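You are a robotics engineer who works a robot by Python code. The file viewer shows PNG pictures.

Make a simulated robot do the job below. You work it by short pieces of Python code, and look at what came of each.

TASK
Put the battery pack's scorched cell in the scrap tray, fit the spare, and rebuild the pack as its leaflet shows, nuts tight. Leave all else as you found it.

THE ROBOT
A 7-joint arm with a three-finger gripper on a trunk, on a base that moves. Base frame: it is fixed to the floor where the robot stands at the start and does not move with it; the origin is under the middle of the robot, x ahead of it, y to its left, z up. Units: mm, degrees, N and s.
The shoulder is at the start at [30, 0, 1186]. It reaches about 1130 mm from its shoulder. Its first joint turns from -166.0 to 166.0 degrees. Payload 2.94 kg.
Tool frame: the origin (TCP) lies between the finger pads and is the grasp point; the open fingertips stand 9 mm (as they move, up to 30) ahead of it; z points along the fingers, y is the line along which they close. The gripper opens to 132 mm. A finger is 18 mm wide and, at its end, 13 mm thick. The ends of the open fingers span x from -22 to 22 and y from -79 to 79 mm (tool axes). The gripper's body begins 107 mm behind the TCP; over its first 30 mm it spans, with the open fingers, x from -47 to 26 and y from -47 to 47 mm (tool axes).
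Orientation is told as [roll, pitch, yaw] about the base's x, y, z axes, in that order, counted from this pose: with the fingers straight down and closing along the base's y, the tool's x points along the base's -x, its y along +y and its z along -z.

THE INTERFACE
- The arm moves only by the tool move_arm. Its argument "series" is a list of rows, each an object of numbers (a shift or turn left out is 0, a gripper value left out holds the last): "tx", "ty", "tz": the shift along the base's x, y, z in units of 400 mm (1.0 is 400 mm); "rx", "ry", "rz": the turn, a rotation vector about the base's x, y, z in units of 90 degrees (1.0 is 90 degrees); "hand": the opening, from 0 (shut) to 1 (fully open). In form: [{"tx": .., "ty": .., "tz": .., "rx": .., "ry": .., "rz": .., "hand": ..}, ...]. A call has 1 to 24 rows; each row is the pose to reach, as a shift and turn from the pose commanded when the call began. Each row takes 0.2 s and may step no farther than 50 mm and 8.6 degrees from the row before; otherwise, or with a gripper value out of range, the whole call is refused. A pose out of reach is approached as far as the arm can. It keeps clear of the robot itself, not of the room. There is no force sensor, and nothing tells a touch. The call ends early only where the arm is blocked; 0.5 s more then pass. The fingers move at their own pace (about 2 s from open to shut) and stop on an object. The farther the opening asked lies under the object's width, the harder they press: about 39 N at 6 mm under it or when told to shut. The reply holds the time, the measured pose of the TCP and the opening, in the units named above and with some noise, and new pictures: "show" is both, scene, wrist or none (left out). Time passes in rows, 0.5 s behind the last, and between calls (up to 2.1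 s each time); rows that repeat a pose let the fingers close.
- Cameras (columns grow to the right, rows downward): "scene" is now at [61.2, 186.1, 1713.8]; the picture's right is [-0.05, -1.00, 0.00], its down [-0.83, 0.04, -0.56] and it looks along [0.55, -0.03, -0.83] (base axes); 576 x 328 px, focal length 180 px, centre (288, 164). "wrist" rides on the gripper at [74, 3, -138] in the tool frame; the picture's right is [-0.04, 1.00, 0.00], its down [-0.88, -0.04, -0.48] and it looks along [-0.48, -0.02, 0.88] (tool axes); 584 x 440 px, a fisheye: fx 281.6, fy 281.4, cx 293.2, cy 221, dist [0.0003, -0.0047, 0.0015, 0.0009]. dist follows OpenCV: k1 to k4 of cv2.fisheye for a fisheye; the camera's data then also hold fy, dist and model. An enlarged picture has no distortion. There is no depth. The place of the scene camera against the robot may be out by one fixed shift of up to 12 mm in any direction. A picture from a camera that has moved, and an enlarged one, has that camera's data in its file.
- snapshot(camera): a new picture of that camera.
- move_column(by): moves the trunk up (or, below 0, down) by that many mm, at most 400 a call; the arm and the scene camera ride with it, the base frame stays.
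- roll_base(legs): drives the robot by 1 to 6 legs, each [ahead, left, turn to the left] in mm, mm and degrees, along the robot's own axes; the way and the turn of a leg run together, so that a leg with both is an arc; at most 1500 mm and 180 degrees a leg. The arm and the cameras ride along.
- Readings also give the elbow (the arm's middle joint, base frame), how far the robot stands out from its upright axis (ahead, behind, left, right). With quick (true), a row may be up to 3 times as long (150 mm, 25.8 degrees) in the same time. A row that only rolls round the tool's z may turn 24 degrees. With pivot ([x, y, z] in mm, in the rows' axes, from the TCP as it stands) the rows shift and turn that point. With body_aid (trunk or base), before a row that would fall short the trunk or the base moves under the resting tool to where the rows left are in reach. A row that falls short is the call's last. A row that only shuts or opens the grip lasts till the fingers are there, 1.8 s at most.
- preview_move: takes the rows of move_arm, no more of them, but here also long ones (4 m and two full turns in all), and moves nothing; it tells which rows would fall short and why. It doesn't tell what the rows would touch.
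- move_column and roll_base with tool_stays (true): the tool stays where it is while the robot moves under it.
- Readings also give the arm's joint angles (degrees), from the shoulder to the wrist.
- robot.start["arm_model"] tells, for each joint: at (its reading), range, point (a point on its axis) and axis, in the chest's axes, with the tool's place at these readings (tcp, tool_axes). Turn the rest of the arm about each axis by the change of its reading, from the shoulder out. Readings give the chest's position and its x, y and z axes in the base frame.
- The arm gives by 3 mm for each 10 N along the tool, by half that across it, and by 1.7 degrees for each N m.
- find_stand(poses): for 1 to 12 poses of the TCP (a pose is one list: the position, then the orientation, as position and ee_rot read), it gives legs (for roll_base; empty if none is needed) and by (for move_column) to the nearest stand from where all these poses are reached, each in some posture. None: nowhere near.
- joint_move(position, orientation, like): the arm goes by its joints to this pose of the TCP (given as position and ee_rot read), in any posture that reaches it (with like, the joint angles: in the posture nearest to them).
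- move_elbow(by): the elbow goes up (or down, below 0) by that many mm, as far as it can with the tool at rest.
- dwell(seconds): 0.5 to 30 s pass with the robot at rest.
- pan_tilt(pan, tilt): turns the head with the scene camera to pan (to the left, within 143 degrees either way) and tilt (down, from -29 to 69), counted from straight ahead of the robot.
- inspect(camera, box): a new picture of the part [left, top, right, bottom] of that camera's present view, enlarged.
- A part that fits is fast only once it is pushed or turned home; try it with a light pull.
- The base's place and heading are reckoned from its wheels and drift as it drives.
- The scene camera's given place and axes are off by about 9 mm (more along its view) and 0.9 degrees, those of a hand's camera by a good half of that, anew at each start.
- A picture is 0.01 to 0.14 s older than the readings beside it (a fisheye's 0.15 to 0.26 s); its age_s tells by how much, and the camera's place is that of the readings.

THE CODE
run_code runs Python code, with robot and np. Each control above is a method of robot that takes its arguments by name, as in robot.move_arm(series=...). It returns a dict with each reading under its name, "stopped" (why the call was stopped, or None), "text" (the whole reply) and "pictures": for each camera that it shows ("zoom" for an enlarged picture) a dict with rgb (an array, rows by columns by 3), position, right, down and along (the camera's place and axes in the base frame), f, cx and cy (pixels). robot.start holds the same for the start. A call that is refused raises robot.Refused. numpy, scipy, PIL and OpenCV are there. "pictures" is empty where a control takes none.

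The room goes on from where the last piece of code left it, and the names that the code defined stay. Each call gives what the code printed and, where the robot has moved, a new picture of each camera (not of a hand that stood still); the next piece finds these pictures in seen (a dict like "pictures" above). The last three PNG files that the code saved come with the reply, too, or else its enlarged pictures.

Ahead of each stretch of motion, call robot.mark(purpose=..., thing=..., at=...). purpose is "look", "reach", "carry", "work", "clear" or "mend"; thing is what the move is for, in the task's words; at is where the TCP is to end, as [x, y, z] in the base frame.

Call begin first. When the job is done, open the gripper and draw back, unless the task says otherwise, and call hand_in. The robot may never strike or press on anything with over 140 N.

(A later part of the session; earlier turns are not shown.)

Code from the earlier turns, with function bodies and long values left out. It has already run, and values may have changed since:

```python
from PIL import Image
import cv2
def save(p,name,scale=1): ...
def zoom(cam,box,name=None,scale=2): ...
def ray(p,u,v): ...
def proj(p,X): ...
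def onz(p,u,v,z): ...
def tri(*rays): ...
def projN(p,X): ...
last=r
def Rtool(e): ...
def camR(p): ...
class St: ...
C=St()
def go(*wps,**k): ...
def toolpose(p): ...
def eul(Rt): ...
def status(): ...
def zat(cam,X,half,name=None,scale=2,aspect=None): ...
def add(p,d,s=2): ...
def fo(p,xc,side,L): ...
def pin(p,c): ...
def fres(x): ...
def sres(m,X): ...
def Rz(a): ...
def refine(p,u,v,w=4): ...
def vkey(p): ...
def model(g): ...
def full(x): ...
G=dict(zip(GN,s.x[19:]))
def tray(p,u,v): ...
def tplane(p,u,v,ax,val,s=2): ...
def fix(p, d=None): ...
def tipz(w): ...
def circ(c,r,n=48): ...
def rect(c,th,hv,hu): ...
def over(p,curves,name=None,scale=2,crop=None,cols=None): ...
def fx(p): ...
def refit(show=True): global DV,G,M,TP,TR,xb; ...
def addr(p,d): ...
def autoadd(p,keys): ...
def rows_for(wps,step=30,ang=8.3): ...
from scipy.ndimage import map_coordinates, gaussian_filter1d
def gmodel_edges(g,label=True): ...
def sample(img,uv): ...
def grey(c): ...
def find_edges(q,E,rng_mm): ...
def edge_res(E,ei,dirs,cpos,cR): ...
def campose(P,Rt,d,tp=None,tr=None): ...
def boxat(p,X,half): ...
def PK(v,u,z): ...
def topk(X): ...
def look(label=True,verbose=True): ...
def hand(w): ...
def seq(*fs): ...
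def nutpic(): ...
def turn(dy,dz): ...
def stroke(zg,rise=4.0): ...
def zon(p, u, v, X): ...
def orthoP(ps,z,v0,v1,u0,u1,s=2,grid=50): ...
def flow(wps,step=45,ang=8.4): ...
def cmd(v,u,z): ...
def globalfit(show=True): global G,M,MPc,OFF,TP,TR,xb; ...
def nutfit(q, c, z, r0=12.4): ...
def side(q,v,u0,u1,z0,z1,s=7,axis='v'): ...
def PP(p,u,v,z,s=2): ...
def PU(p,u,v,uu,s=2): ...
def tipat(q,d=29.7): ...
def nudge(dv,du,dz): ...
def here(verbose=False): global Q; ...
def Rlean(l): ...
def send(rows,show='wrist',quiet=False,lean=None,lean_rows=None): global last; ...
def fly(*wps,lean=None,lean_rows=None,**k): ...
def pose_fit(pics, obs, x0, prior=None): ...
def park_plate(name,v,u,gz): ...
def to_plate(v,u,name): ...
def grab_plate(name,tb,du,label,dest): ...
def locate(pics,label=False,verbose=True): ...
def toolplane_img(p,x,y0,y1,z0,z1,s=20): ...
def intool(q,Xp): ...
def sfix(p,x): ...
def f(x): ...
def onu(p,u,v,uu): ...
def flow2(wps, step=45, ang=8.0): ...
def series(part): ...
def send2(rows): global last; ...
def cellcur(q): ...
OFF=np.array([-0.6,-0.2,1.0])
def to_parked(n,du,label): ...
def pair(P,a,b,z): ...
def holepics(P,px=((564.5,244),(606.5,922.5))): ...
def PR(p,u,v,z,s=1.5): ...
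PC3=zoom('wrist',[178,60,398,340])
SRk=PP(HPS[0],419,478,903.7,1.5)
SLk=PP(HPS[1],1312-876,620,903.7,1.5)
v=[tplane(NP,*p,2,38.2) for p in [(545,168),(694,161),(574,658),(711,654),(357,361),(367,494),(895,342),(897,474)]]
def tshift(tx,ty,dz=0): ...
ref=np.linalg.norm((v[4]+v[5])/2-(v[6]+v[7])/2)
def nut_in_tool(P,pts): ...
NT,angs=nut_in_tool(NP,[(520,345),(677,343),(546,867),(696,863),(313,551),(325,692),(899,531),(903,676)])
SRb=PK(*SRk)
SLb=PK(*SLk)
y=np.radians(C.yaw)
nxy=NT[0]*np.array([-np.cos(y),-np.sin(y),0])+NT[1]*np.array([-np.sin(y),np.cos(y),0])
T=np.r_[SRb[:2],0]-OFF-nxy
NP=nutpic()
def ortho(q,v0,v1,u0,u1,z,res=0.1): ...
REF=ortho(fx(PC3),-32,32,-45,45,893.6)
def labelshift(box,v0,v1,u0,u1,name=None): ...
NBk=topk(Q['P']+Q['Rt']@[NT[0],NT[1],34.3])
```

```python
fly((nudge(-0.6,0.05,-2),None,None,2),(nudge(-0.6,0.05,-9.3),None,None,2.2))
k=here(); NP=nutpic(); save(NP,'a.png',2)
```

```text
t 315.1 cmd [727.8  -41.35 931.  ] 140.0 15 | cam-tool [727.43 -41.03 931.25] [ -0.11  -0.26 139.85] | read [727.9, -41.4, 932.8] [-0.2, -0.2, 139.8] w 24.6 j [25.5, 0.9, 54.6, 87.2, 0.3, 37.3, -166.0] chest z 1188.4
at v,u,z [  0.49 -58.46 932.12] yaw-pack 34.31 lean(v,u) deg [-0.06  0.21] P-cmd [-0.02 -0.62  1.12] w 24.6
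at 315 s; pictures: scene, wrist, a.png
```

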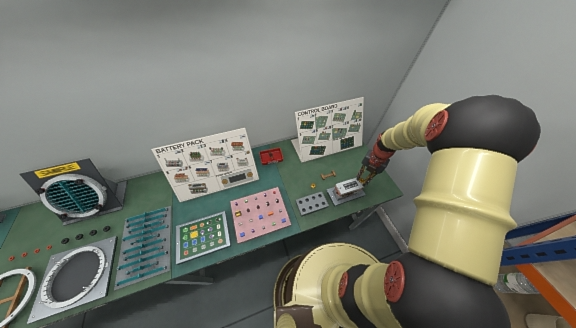

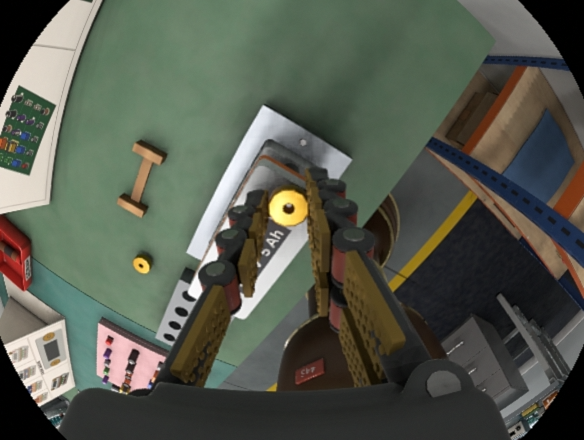

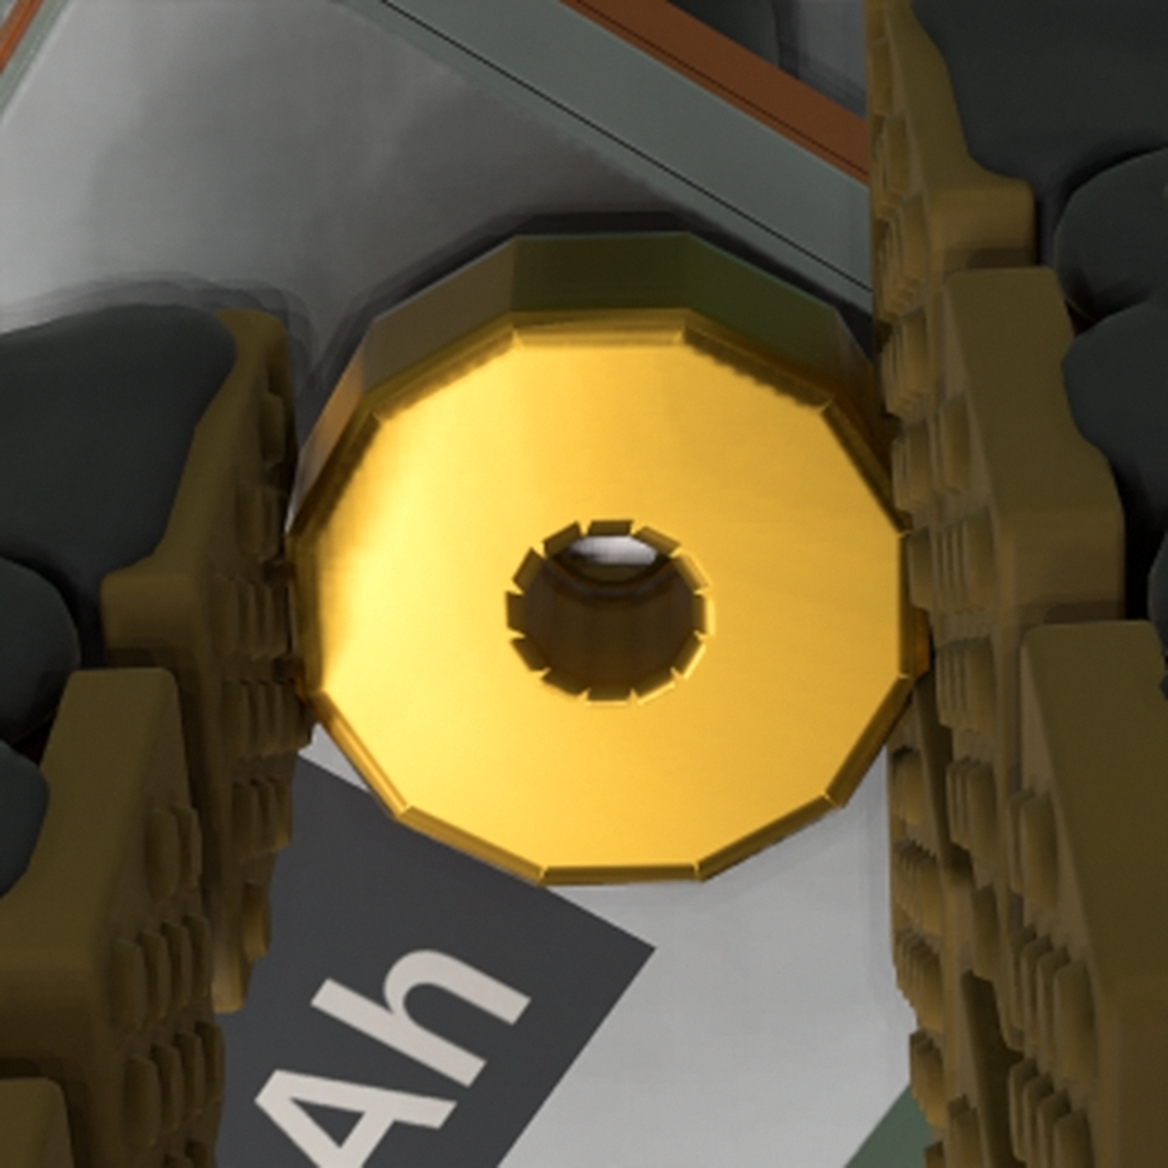

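```python
def toff(yaw,t):
    y=np.radians(yaw); return t[0]*np.array([-np.cos(y),-np.sin(y),0])+t[1]*np.array([-np.sin(y),np.cos(y),0])
def turn2(dy,dz,t):
    return [(p+toff(C.yaw,t)-toff(y,t),y,w) for p,y,w in turn(dy,dz)]
robot.mark(purpose='work',thing='right nut',at=[SRb[0],SRb[1],928])
rows=seq(lambda:[(C.p+[0,0,-1.6],C.yaw,C.w)],lambda:turn2(-330,-1.1,NT))
send(rows); k=here(); NP=nutpic(); save(NP,'a.png',2)
```

```text
t 318.9 cmd [727.58 -40.87 928.3 ] -190.0 15 | cam-tool [726.53 -42.02 930.27] [  0.02  -0.05 170.08] | read [728.7, -41.0, 931.6] [-0.1, 0.0, 170.0] w 24.6 j [25.4, 2.8, 51.3, 89.8, 0.1, 36.0, 164.0] chest z 1188.4
at v,u,z [  0.74 -57.31 931.08] yaw-pack -25.08 lean(v,u) deg [-0.19  0.03] P-cmd [0.14 0.07 2.78] w 24.6
at 319 s; pictures: scene, wrist, a.png
```

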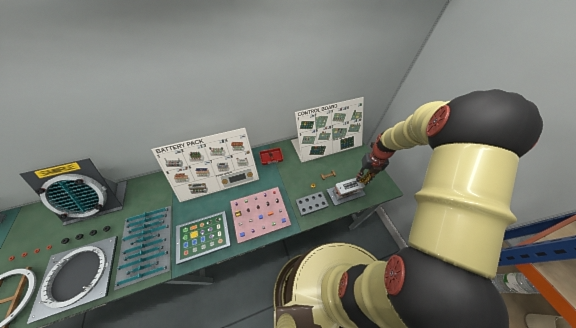

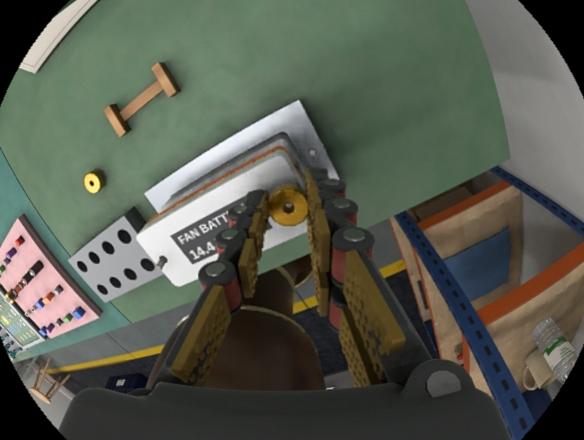

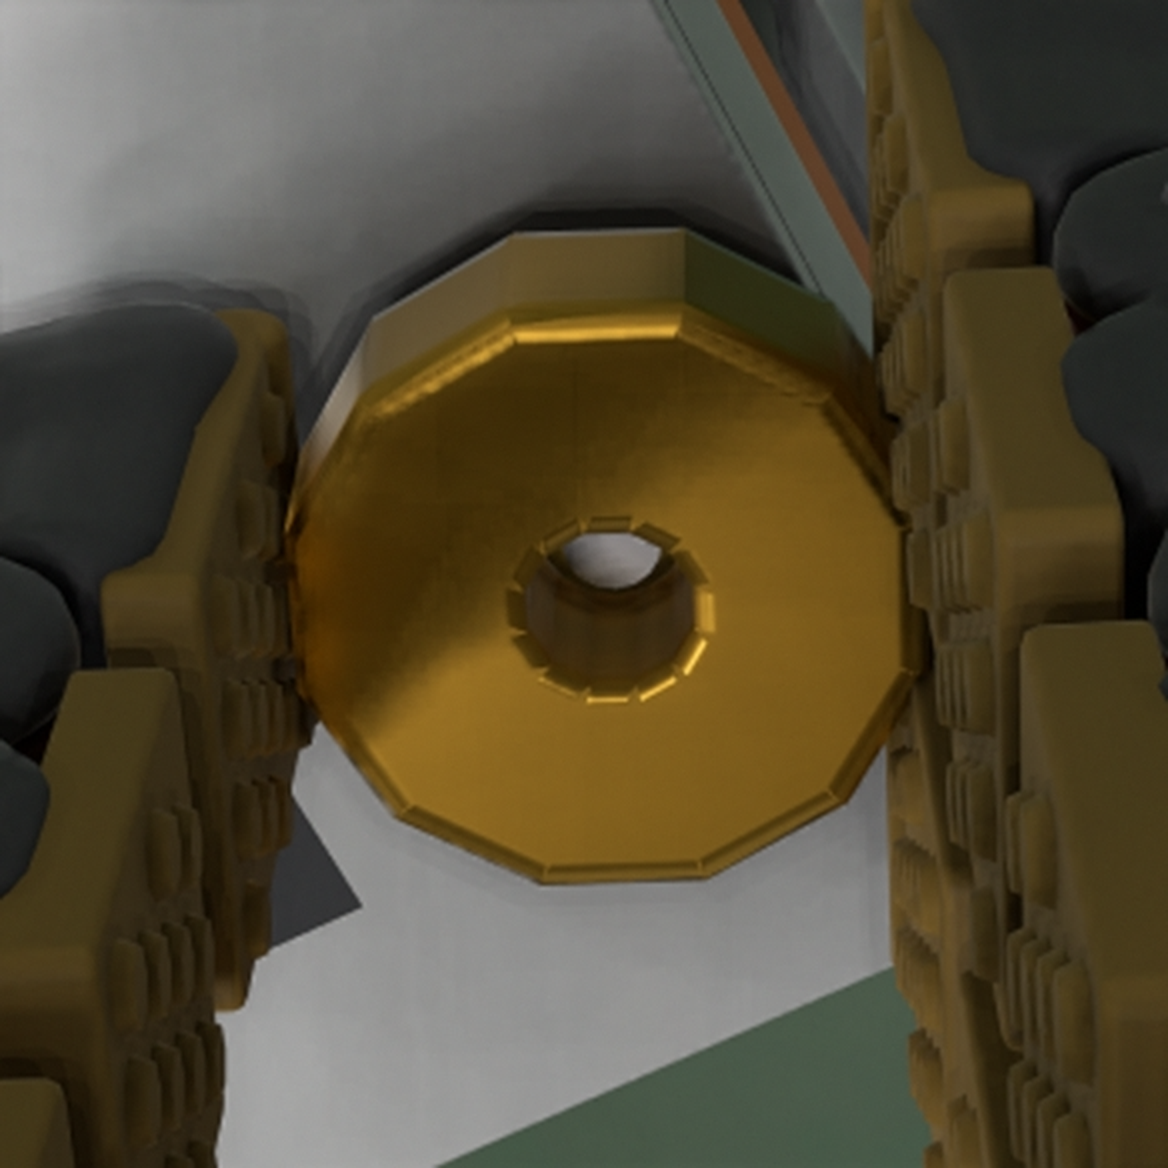

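```python
NPS=[NP]
def stroke(t,dy=-330,dz=-1.0,zup=0.0,wo=35):
    piv=C.p+toff(C.yaw,t)
    send(seq(lambda:hand(wo),lambda:turn2(330,zup,t)),quiet=True)
    send(hand(15),quiet=True); a=nutpic(); w0=last['width']
    send(turn2(dy,dz,t)); k=here(); b=nutpic(); NPS.append(b); print('w at grip',w0)
    Image.fromarray(np.hstack([a['rgb'],b['rgb']])).resize((1752,876),Image.BICUBIC).save('a.png'); return k
k=stroke(NT,zup=0.4)
```

```text
t 328.9 cmd [727.58 -40.87 927.7 ] -190.0 15 | cam-tool [726.24 -42.69 927.56] [ -0.11  -0.19 169.71] | read [727.0, -40.8, 928.4] [-0.2, -0.3, 169.7] w 23.9 j [25.6, 5.9, 46.5, 93.1, 0.3, 34.5, 164.1] chest z 1188.4
at v,u,z [ -0.16 -57.5  928.1 ] yaw-pack -25.54 lean(v,u) deg [-0.12  0.18] P-cmd [-0.68 -0.35  0.4 ] w 23.9
w at grip 23.9
at 329 s; pictures: scene, wrist, a.png
```

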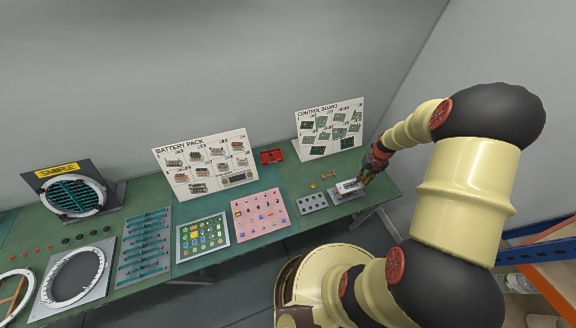

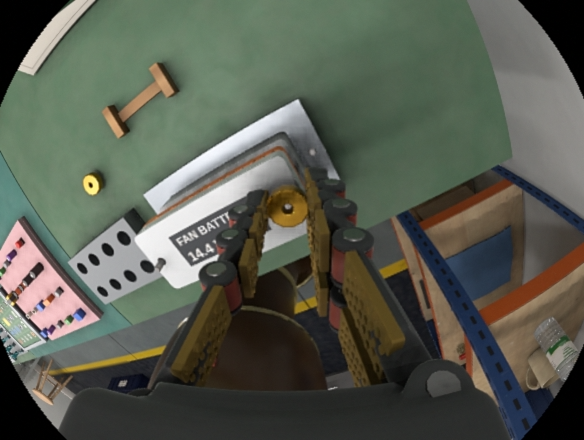

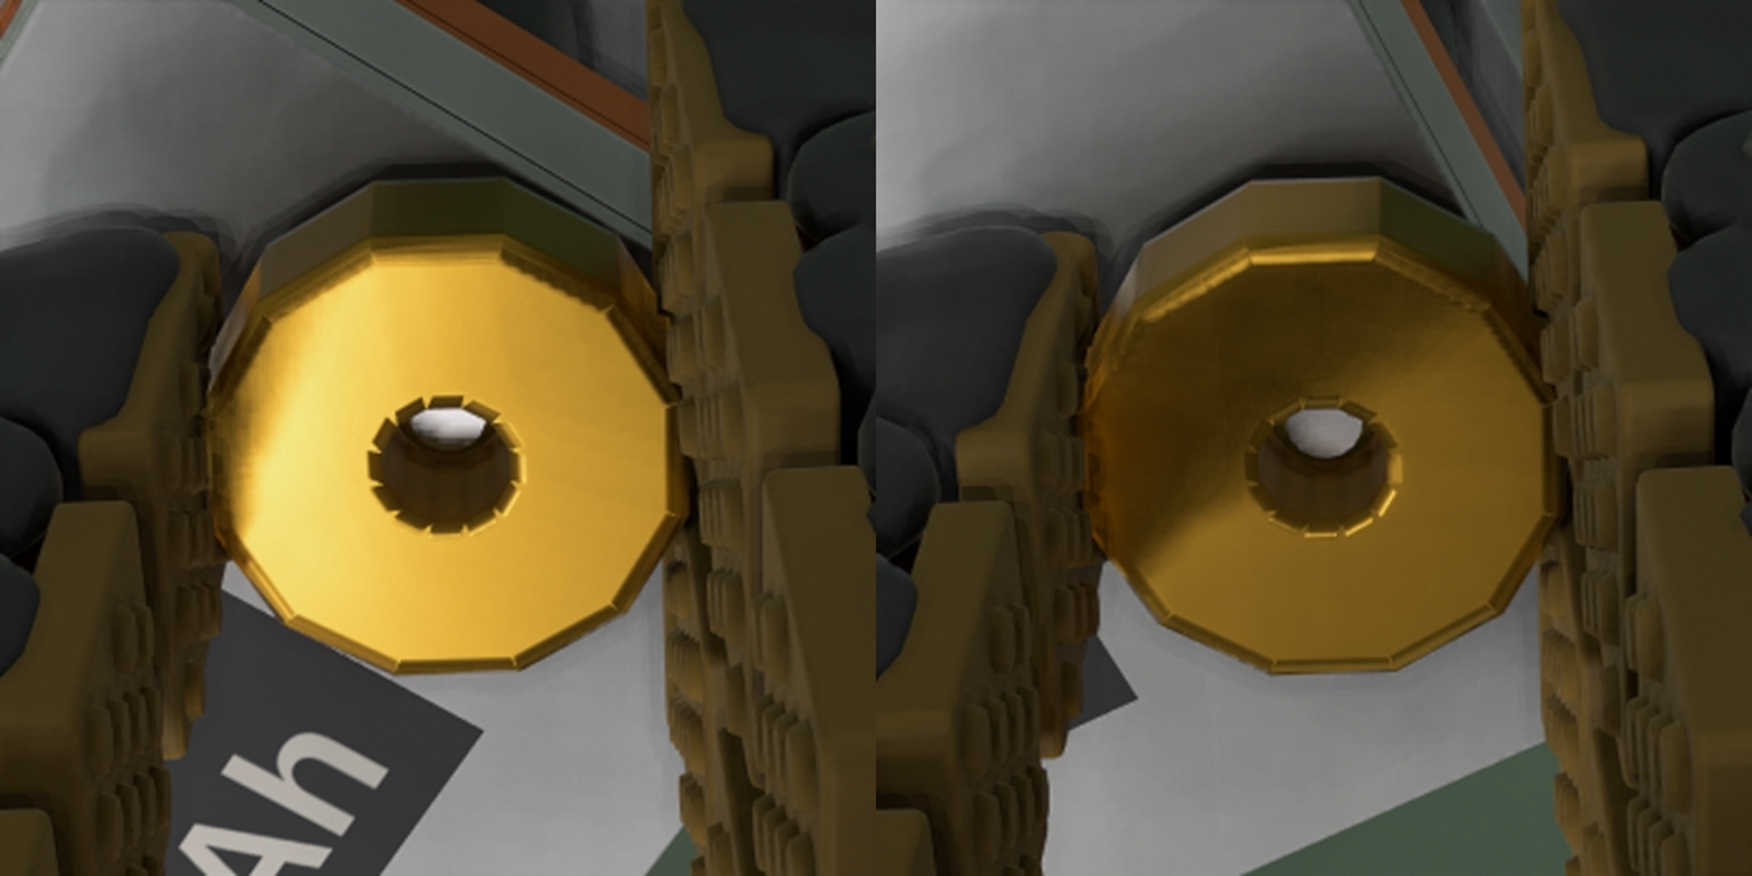

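```python
k=stroke([-0.4,0.3],zup=0.4,dz=-1.1)
```

```text
t 338.6 cmd [727.58 -40.87 927.  ] -190.0 15 | cam-tool [726.89 -42.33 927.45] [  0.13  -0.05 169.72] | read [728.8, -41.1, 926.9] [0.0, -0.1, 169.7] w 23.8 j [25.4, 6.7, 45.1, 94.2, -0.1, 33.9, 164.5] chest z 1188.4
at v,u,z [  0.51 -57.4  927.61] yaw-pack -25.56 lean(v,u) deg [-0.13  0.03] P-cmd [-0.06 -0.08  0.61] w 23.8
w at grip 23.8
at 339 s; pictures: scene, wrist, a.png
```

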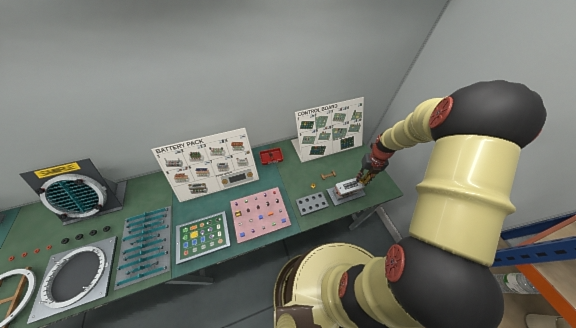

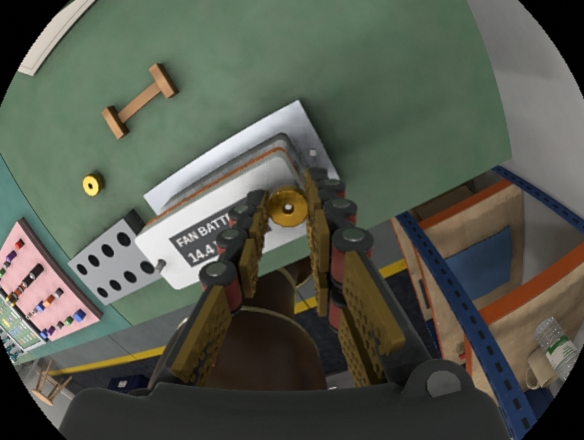

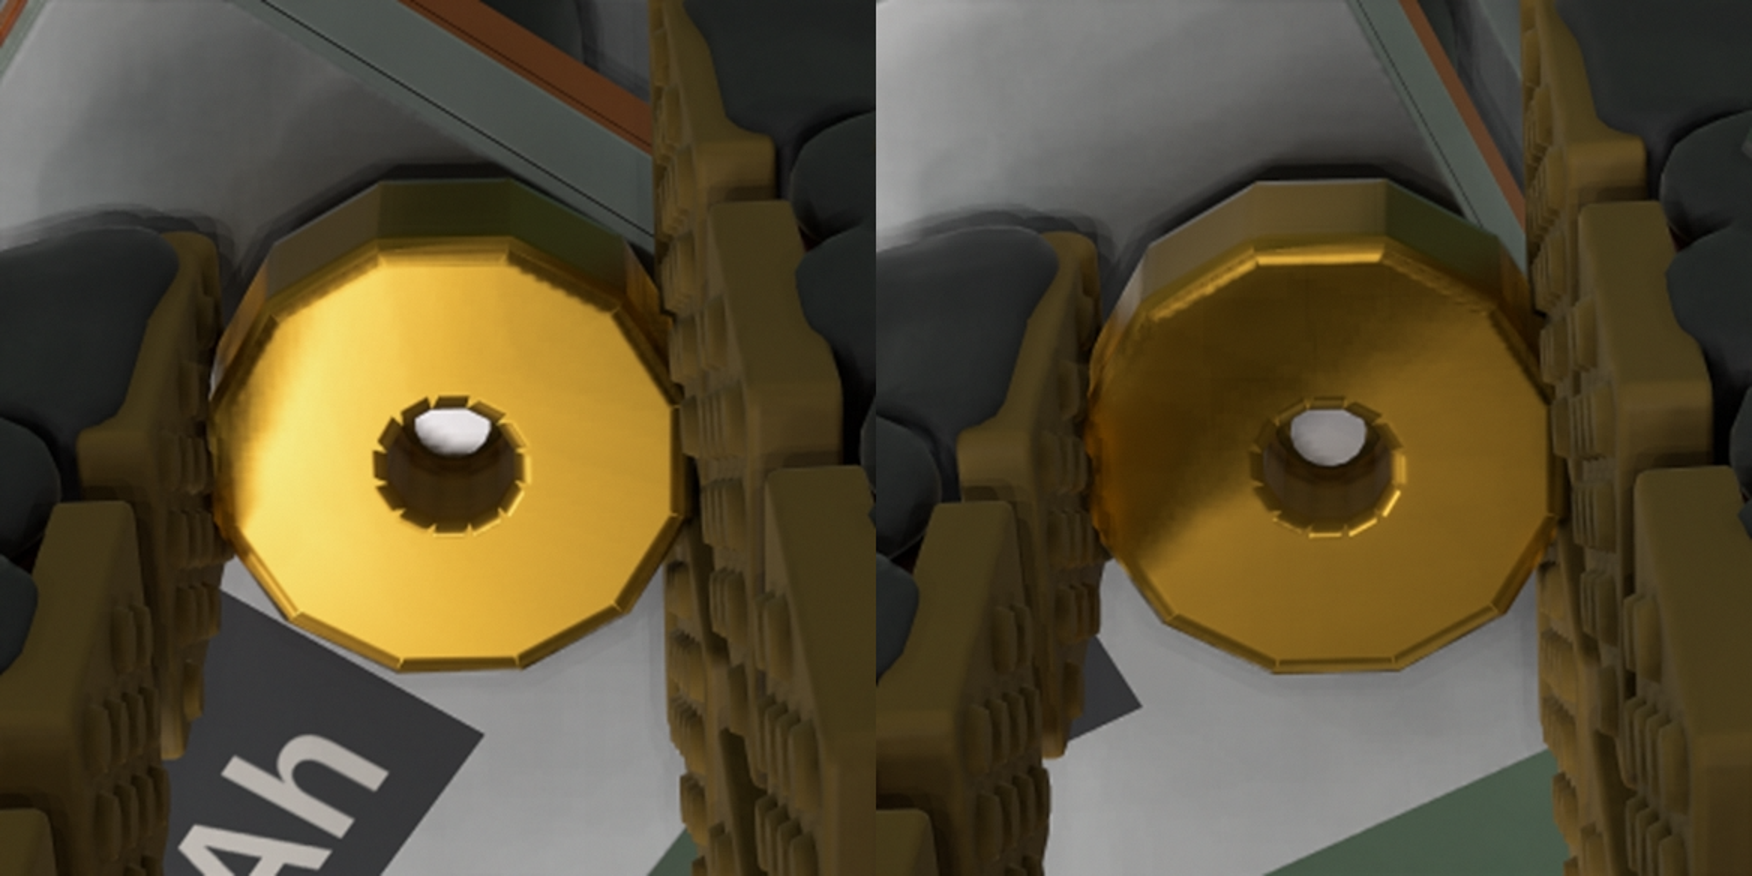

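```python
def pics_in(o,path,depth=0):
    if isinstance(o,dict) and 'rgb' in o: yield path,o
    elif depth<3 and isinstance(o,dict):
        for kk,vv in o.items(): yield from pics_in(vv,path+f'[{kk!r}]',depth+1)
    elif depth<3 and isinstance(o,(list,tuple)) and len(o)<60:
        for kk,vv in enumerate(o): yield from pics_in(vv,path+f'[{kk}]',depth+1)
found=[]
for n,o in list(globals().items()):
    if n in ('LOG','found','seen','__builtins__','NPS','NP'): continue
    for p,q in pics_in(o,n):
        if q['rgb'].shape[:2]==(584,584):
            im=q['rgb'].astype(float); g=((im[...,0]-im[...,2])/(im.sum(-1)+20)>0.33)&(im[...,1]>0.6*im[...,0])
            if g.mean()>0.06: found.append((p,q)); print(p,round(q['f']),np.round(q['position']),round(g.mean(),2))
print(len(found))
if found:
    ims=[cv2.resize(q['rgb'],(292,292)) for p,q in found[:24]]
    while len(ims)%6: ims.append(ims[0]*0)
    Image.fromarray(np.vstack([np.hstack(ims[i:i+6]) for i in range(0,len(ims),6)])).save('b.png')
```

```text
N[0] 2179 [ 782.  -91. 1069.] 0.14
N[1] 2179 [ 799.  -59. 1068.] 0.21
N[2] 2179 [ 783.  -92. 1074.] 0.13
n1 2179 [835. -93. 970.] 0.06
4
at 339 s; pictures: b.png
```

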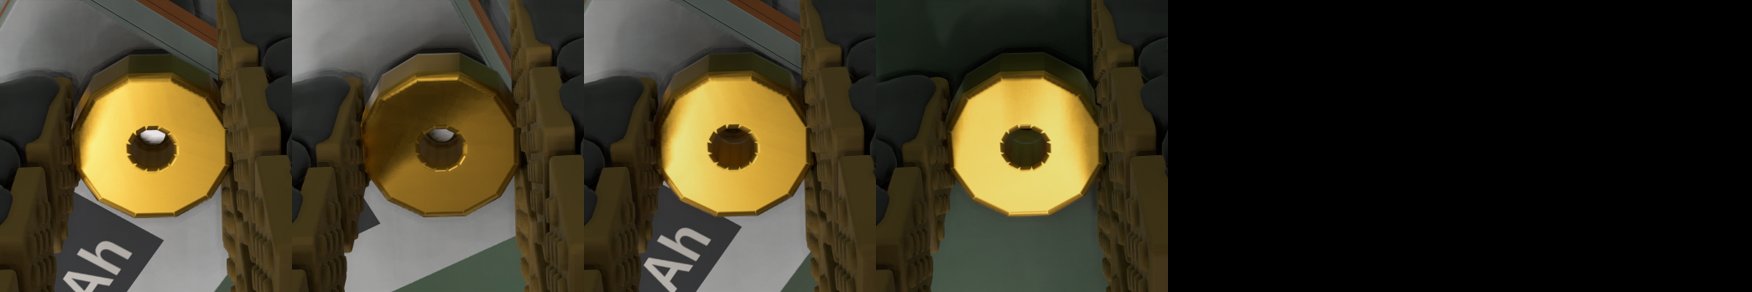

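```python
def lag():
    ys=[]
    for i in range(6):
        p=robot.snapshot(camera='wrist')['pictures']['wrist']; ys.append(eul(fix(p)['Rt'])[2] if 'Rt' in fix(p) else np.nan)
    return np.round(((np.mean(ys)-C.yaw+180)%360)-180,2)
def regrip(t,back=330,zup=0.4,wo=35):
    send(seq(lambda:hand(wo),lambda:turn2(back,zup,t)),quiet=True); send(hand(15),quiet=True); print('grip w',last['width'],'lag',rlag()); return nutpic()
def rlag(): return round(((last['ee_rot'][2]-C.yaw+180)%360)-180,2)
def part(t,dy):
    send(turn2(dy,1.05*dy/330,t),quiet=True); print('yaw',C.yaw,'lag',rlag(),'w',last['width'],'z',last['position'][2]-C.p[2]); return nutpic()
def show(ps,name='a.png'):
    ims=[p['rgb'] for p in ps]; Image.fromarray(np.hstack(ims)).resize((int(584*len(ims)*(1.5 if len(ims)<3 else 1)),int(584*(1.5 if len(ims)<3 else 1))),Image.BICUBIC).save(name)
print([kk for kk in last.keys()])
TT=[-0.4,0.4]
a=regrip(TT); b=part(TT,-165); show([a,b])
```

```text
['stopped', 'text', 'time_s', 'position', 'ee_rot', 'width', 'joint angles', 'elbow', "joints allow a turn about the tool's z of", 'trunk travel left (down, up)', 'robot x, y, heading', 'stands out', 'chest position', 'chest axes', 'head pan, tilt', 'pictures']
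grip w 24.7 lag -0.2
yaw -25.0 lag -0.5 w 24.2 z 1.0249999999999773
at 347 s; pictures: scene, wrist, a.png
```

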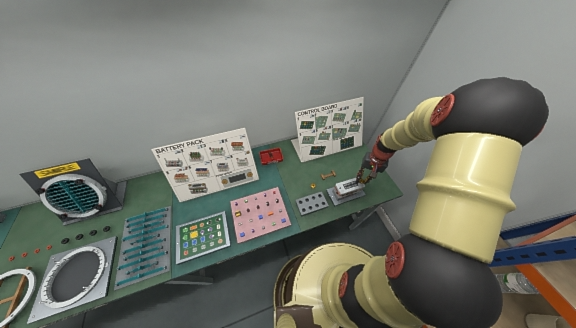

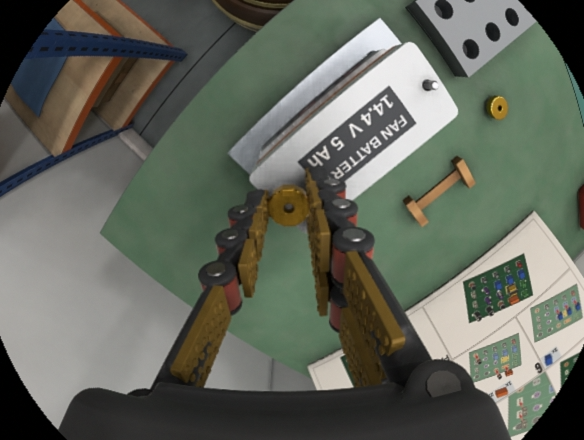

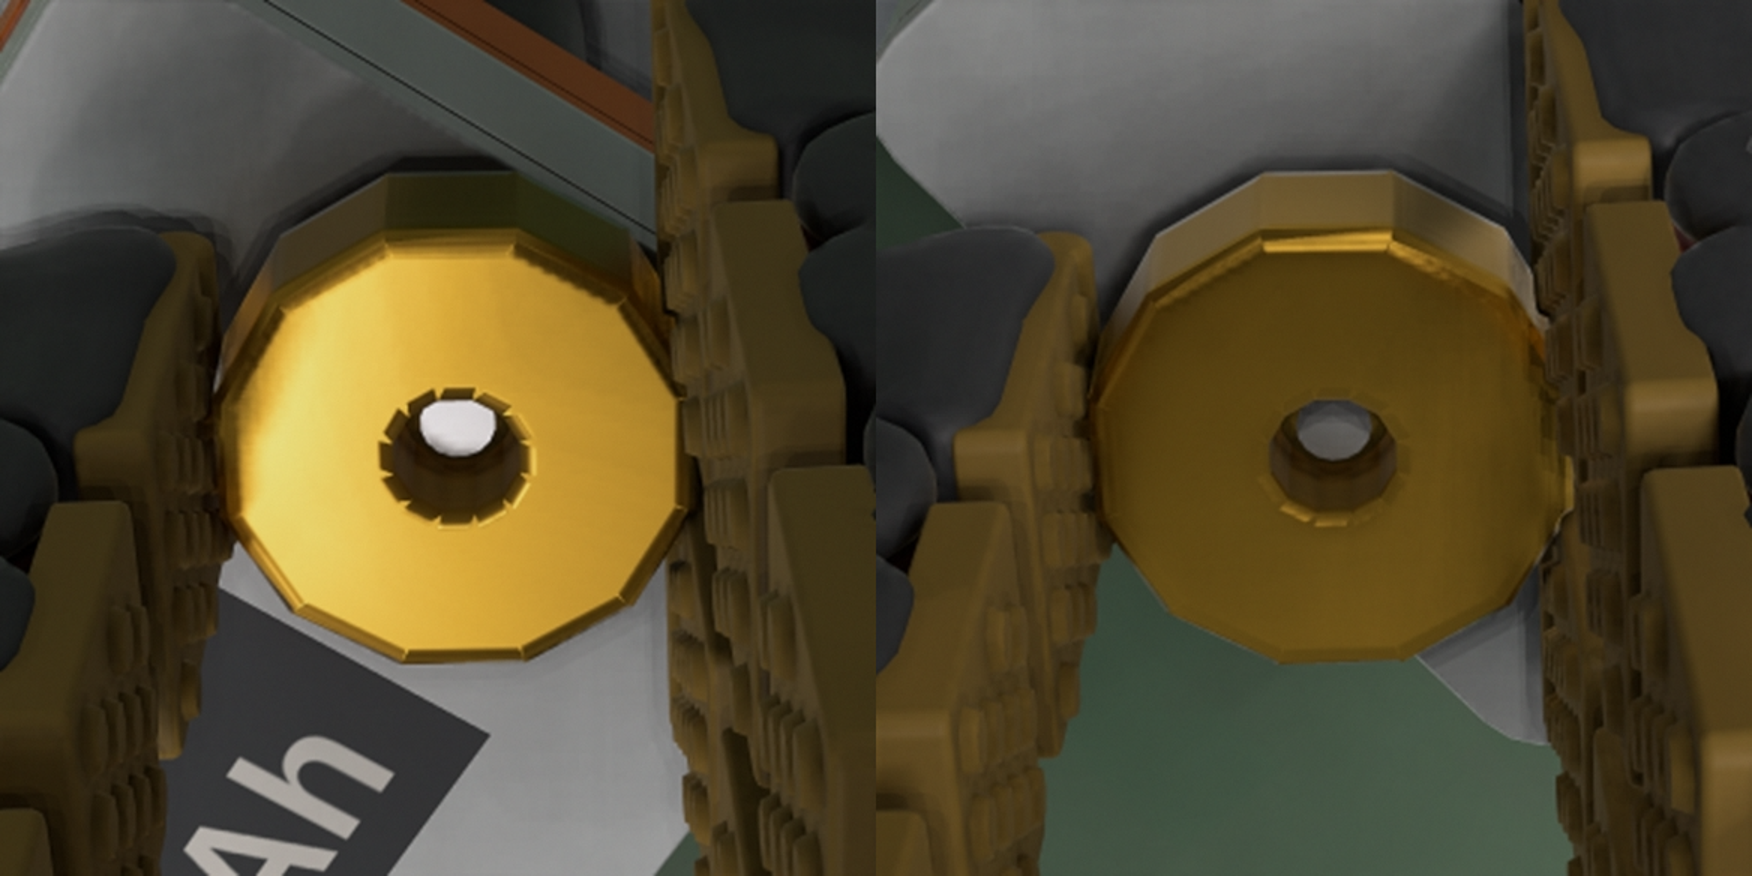

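```python
a=part(TT,-82.5)
if rlag()<0.4:
    b=part(TT,-82.5); show([a,b])
else: show([a])
k=here()
```

```text
yaw -107.5 lag -0.2 w 24.2 z -0.012499999999931788
yaw -190.0 lag -0.3 w 24.2 z 1.650000000000091
at v,u,z [  0.5  -56.96 927.34] yaw-pack -24.53 lean(v,u) deg [-0.11  0.03] P-cmd [-0.19  0.35  0.99] w 24.2
at 349 s; pictures: scene, wrist, a.png
```

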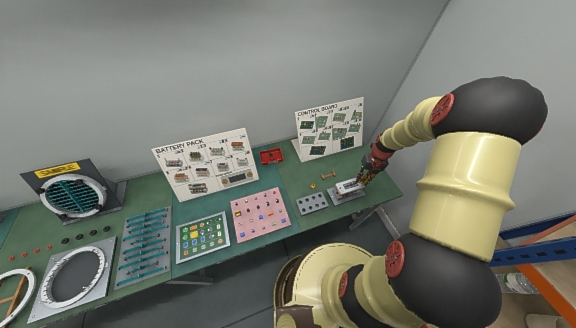

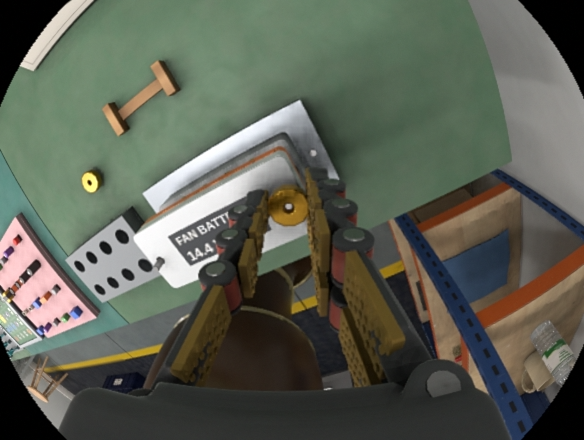

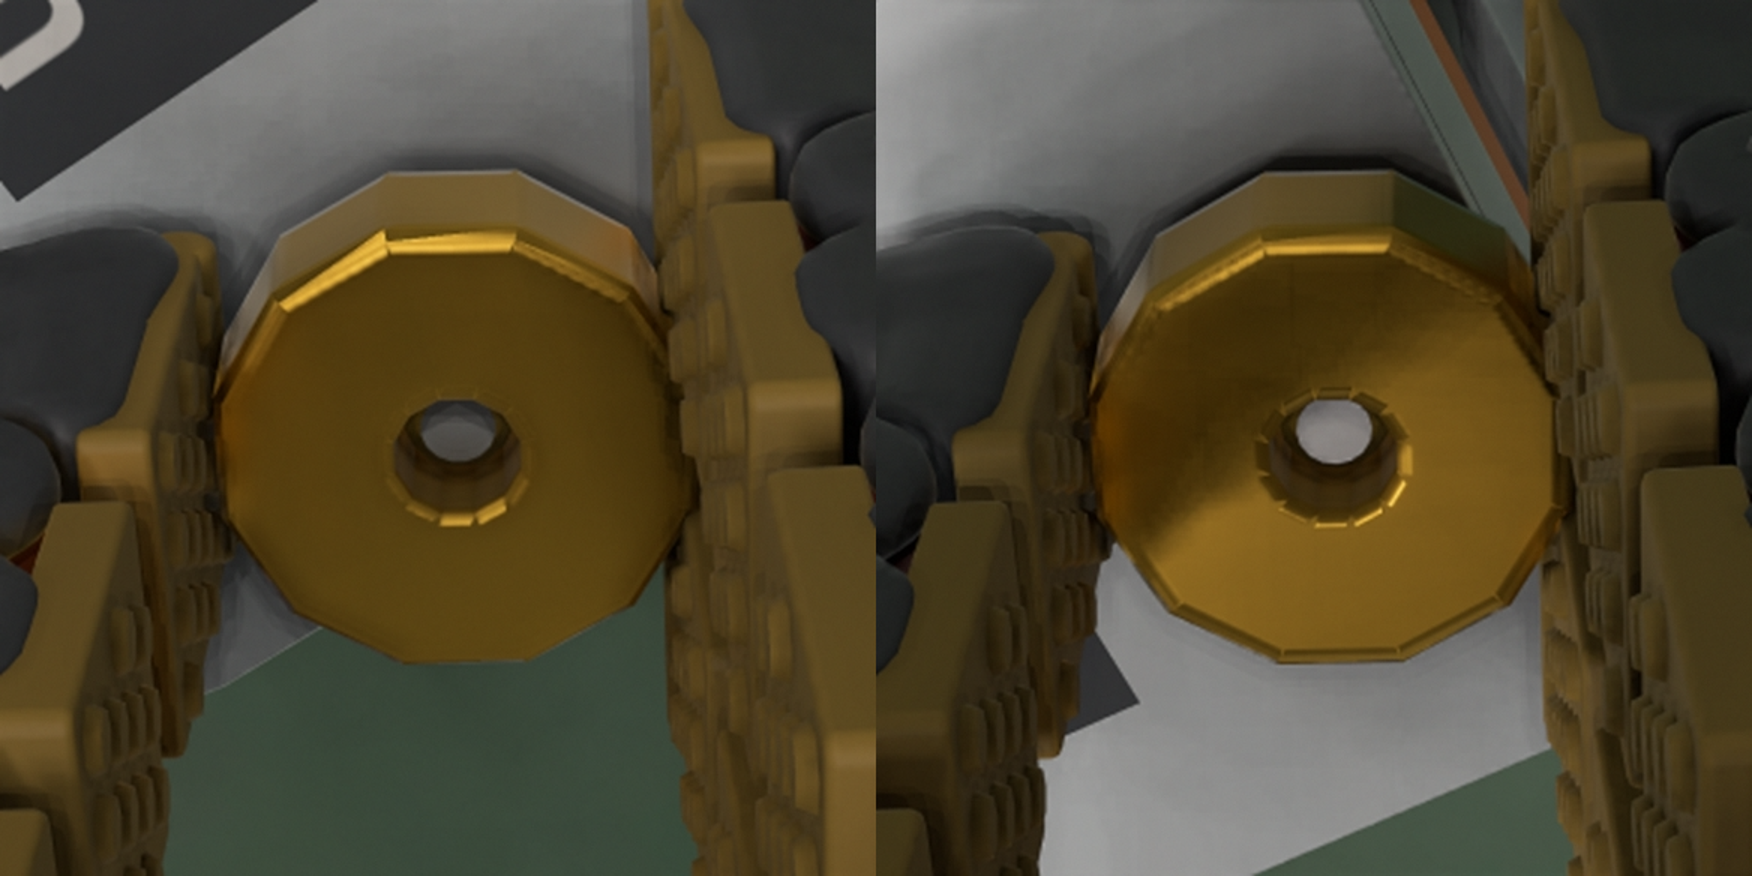

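```python
a=regrip(TT,zup=0.3); b=part(TT,-67.5); show([a,b])
```

```text
grip w 23.9 lag -0.0
yaw 72.50000000000006 lag -0.3 w 23.9 z -0.035227272727183845
at 357 s; pictures: scene, wrist, a.png
```

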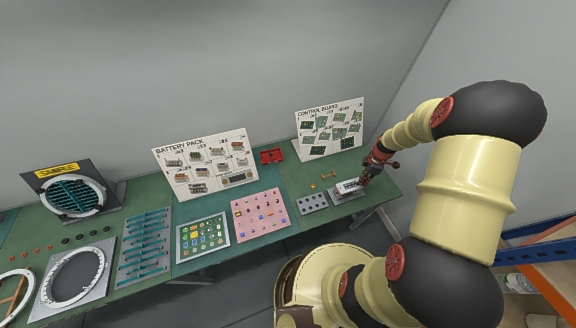

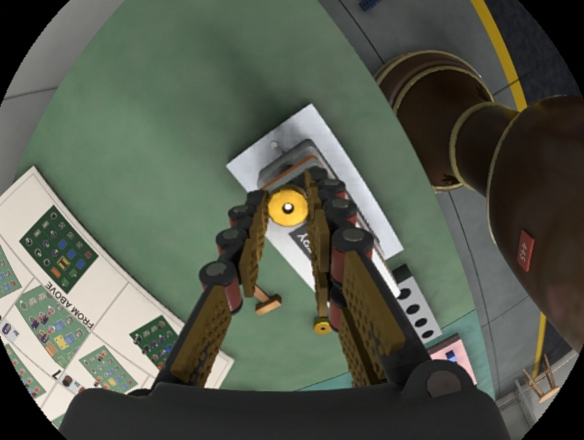

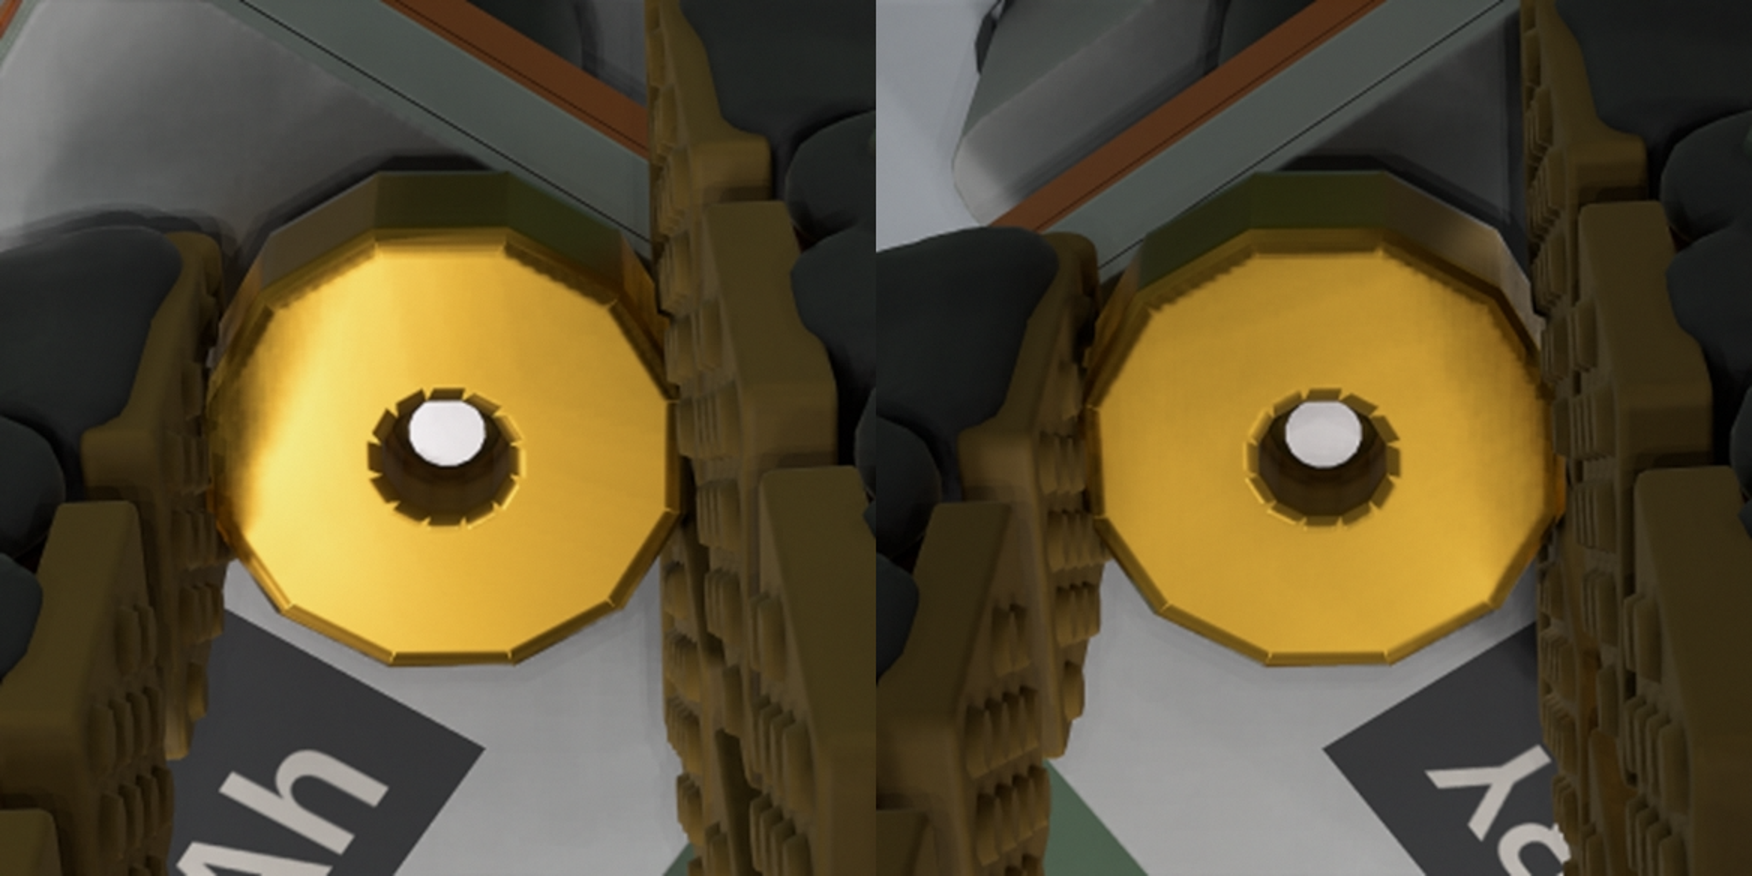

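```python
def nrel(p,S,zt=907.5):
    q=fix(p); P=q['P'] if 'P' in q else None
    c0=onz(q,447/1.5,457/1.5,zt) if P is None else onz(q,447/1.5,457/1.5,P[2]-19.7)
    c,r,a,res=nutfit(q,c0[:2],c0[2]); return round(((a-C.yaw+15)%30)-15,1),r,res
print(nrel(b,SRb)); w0=last['width']; r0=nrel(b,SRb)[0]; ps=[]
while C.yaw-65>=-190.1:
    p=part(TT,-65); ps.append(p); rr=nrel(p,SRb); print('   nut vs hand',rr)
    if rlag()>0.25 or abs(last['width']-w0)>0.3 or abs(rr[0]-r0)>2.5: break
show(ps[-3:])
```

```text
(np.float64(-1.0), np.float64(12.61), 0.028)
yaw 7.500000000000057 lag -0.1 w 23.9 z 0.27159090909106
   nut vs hand (np.float64(-0.6), np.float64(12.58), 0.026)
yaw -57.49999999999994 lag 0.3 w 23.9 z -0.12159090909074166
   nut vs hand (np.float64(-13.1), np.float64(12.7), 0.036)
at 360 s; pictures: scene, wrist, a.png
```

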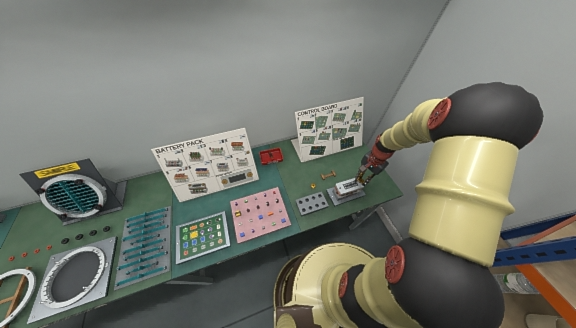

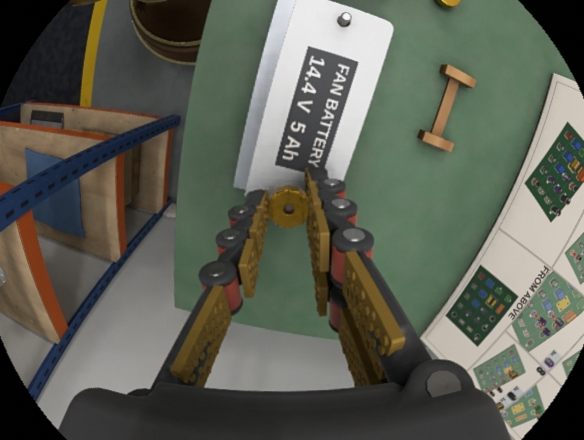

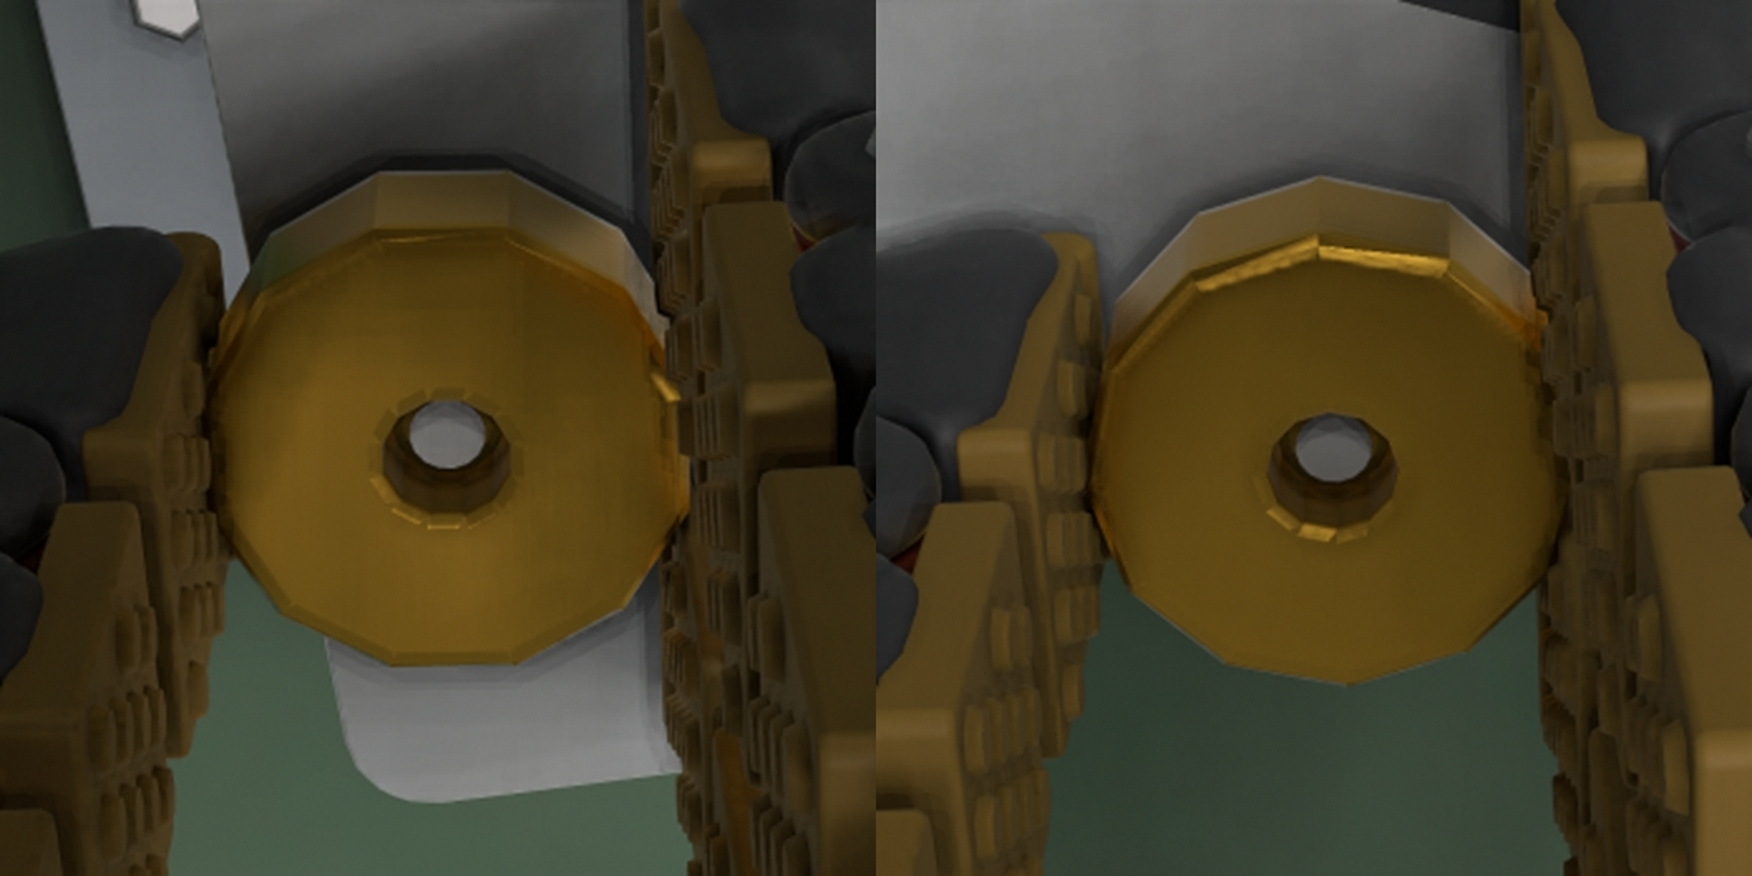

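```python
print('abs before',(C.yaw+nrel(ps[-1],SRb)[0])%30)
send([(p_,y_,0) for p_,y_,w_ in turn2(-24,0,TT)],quiet=True); p=nutpic(); rr=nrel(p,SRb); print(C.yaw,rlag(),last['width'],rr,'abs',(C.yaw+rr[0])%30); show([ps[-1],p])
```

```text
abs before 19.400000000000063
-81.49999999999994 0.6 23.9 (np.float64(7.5), np.float64(12.67), 0.029) abs 16.000000000000057
at 361 s; pictures: scene, wrist, a.png
```

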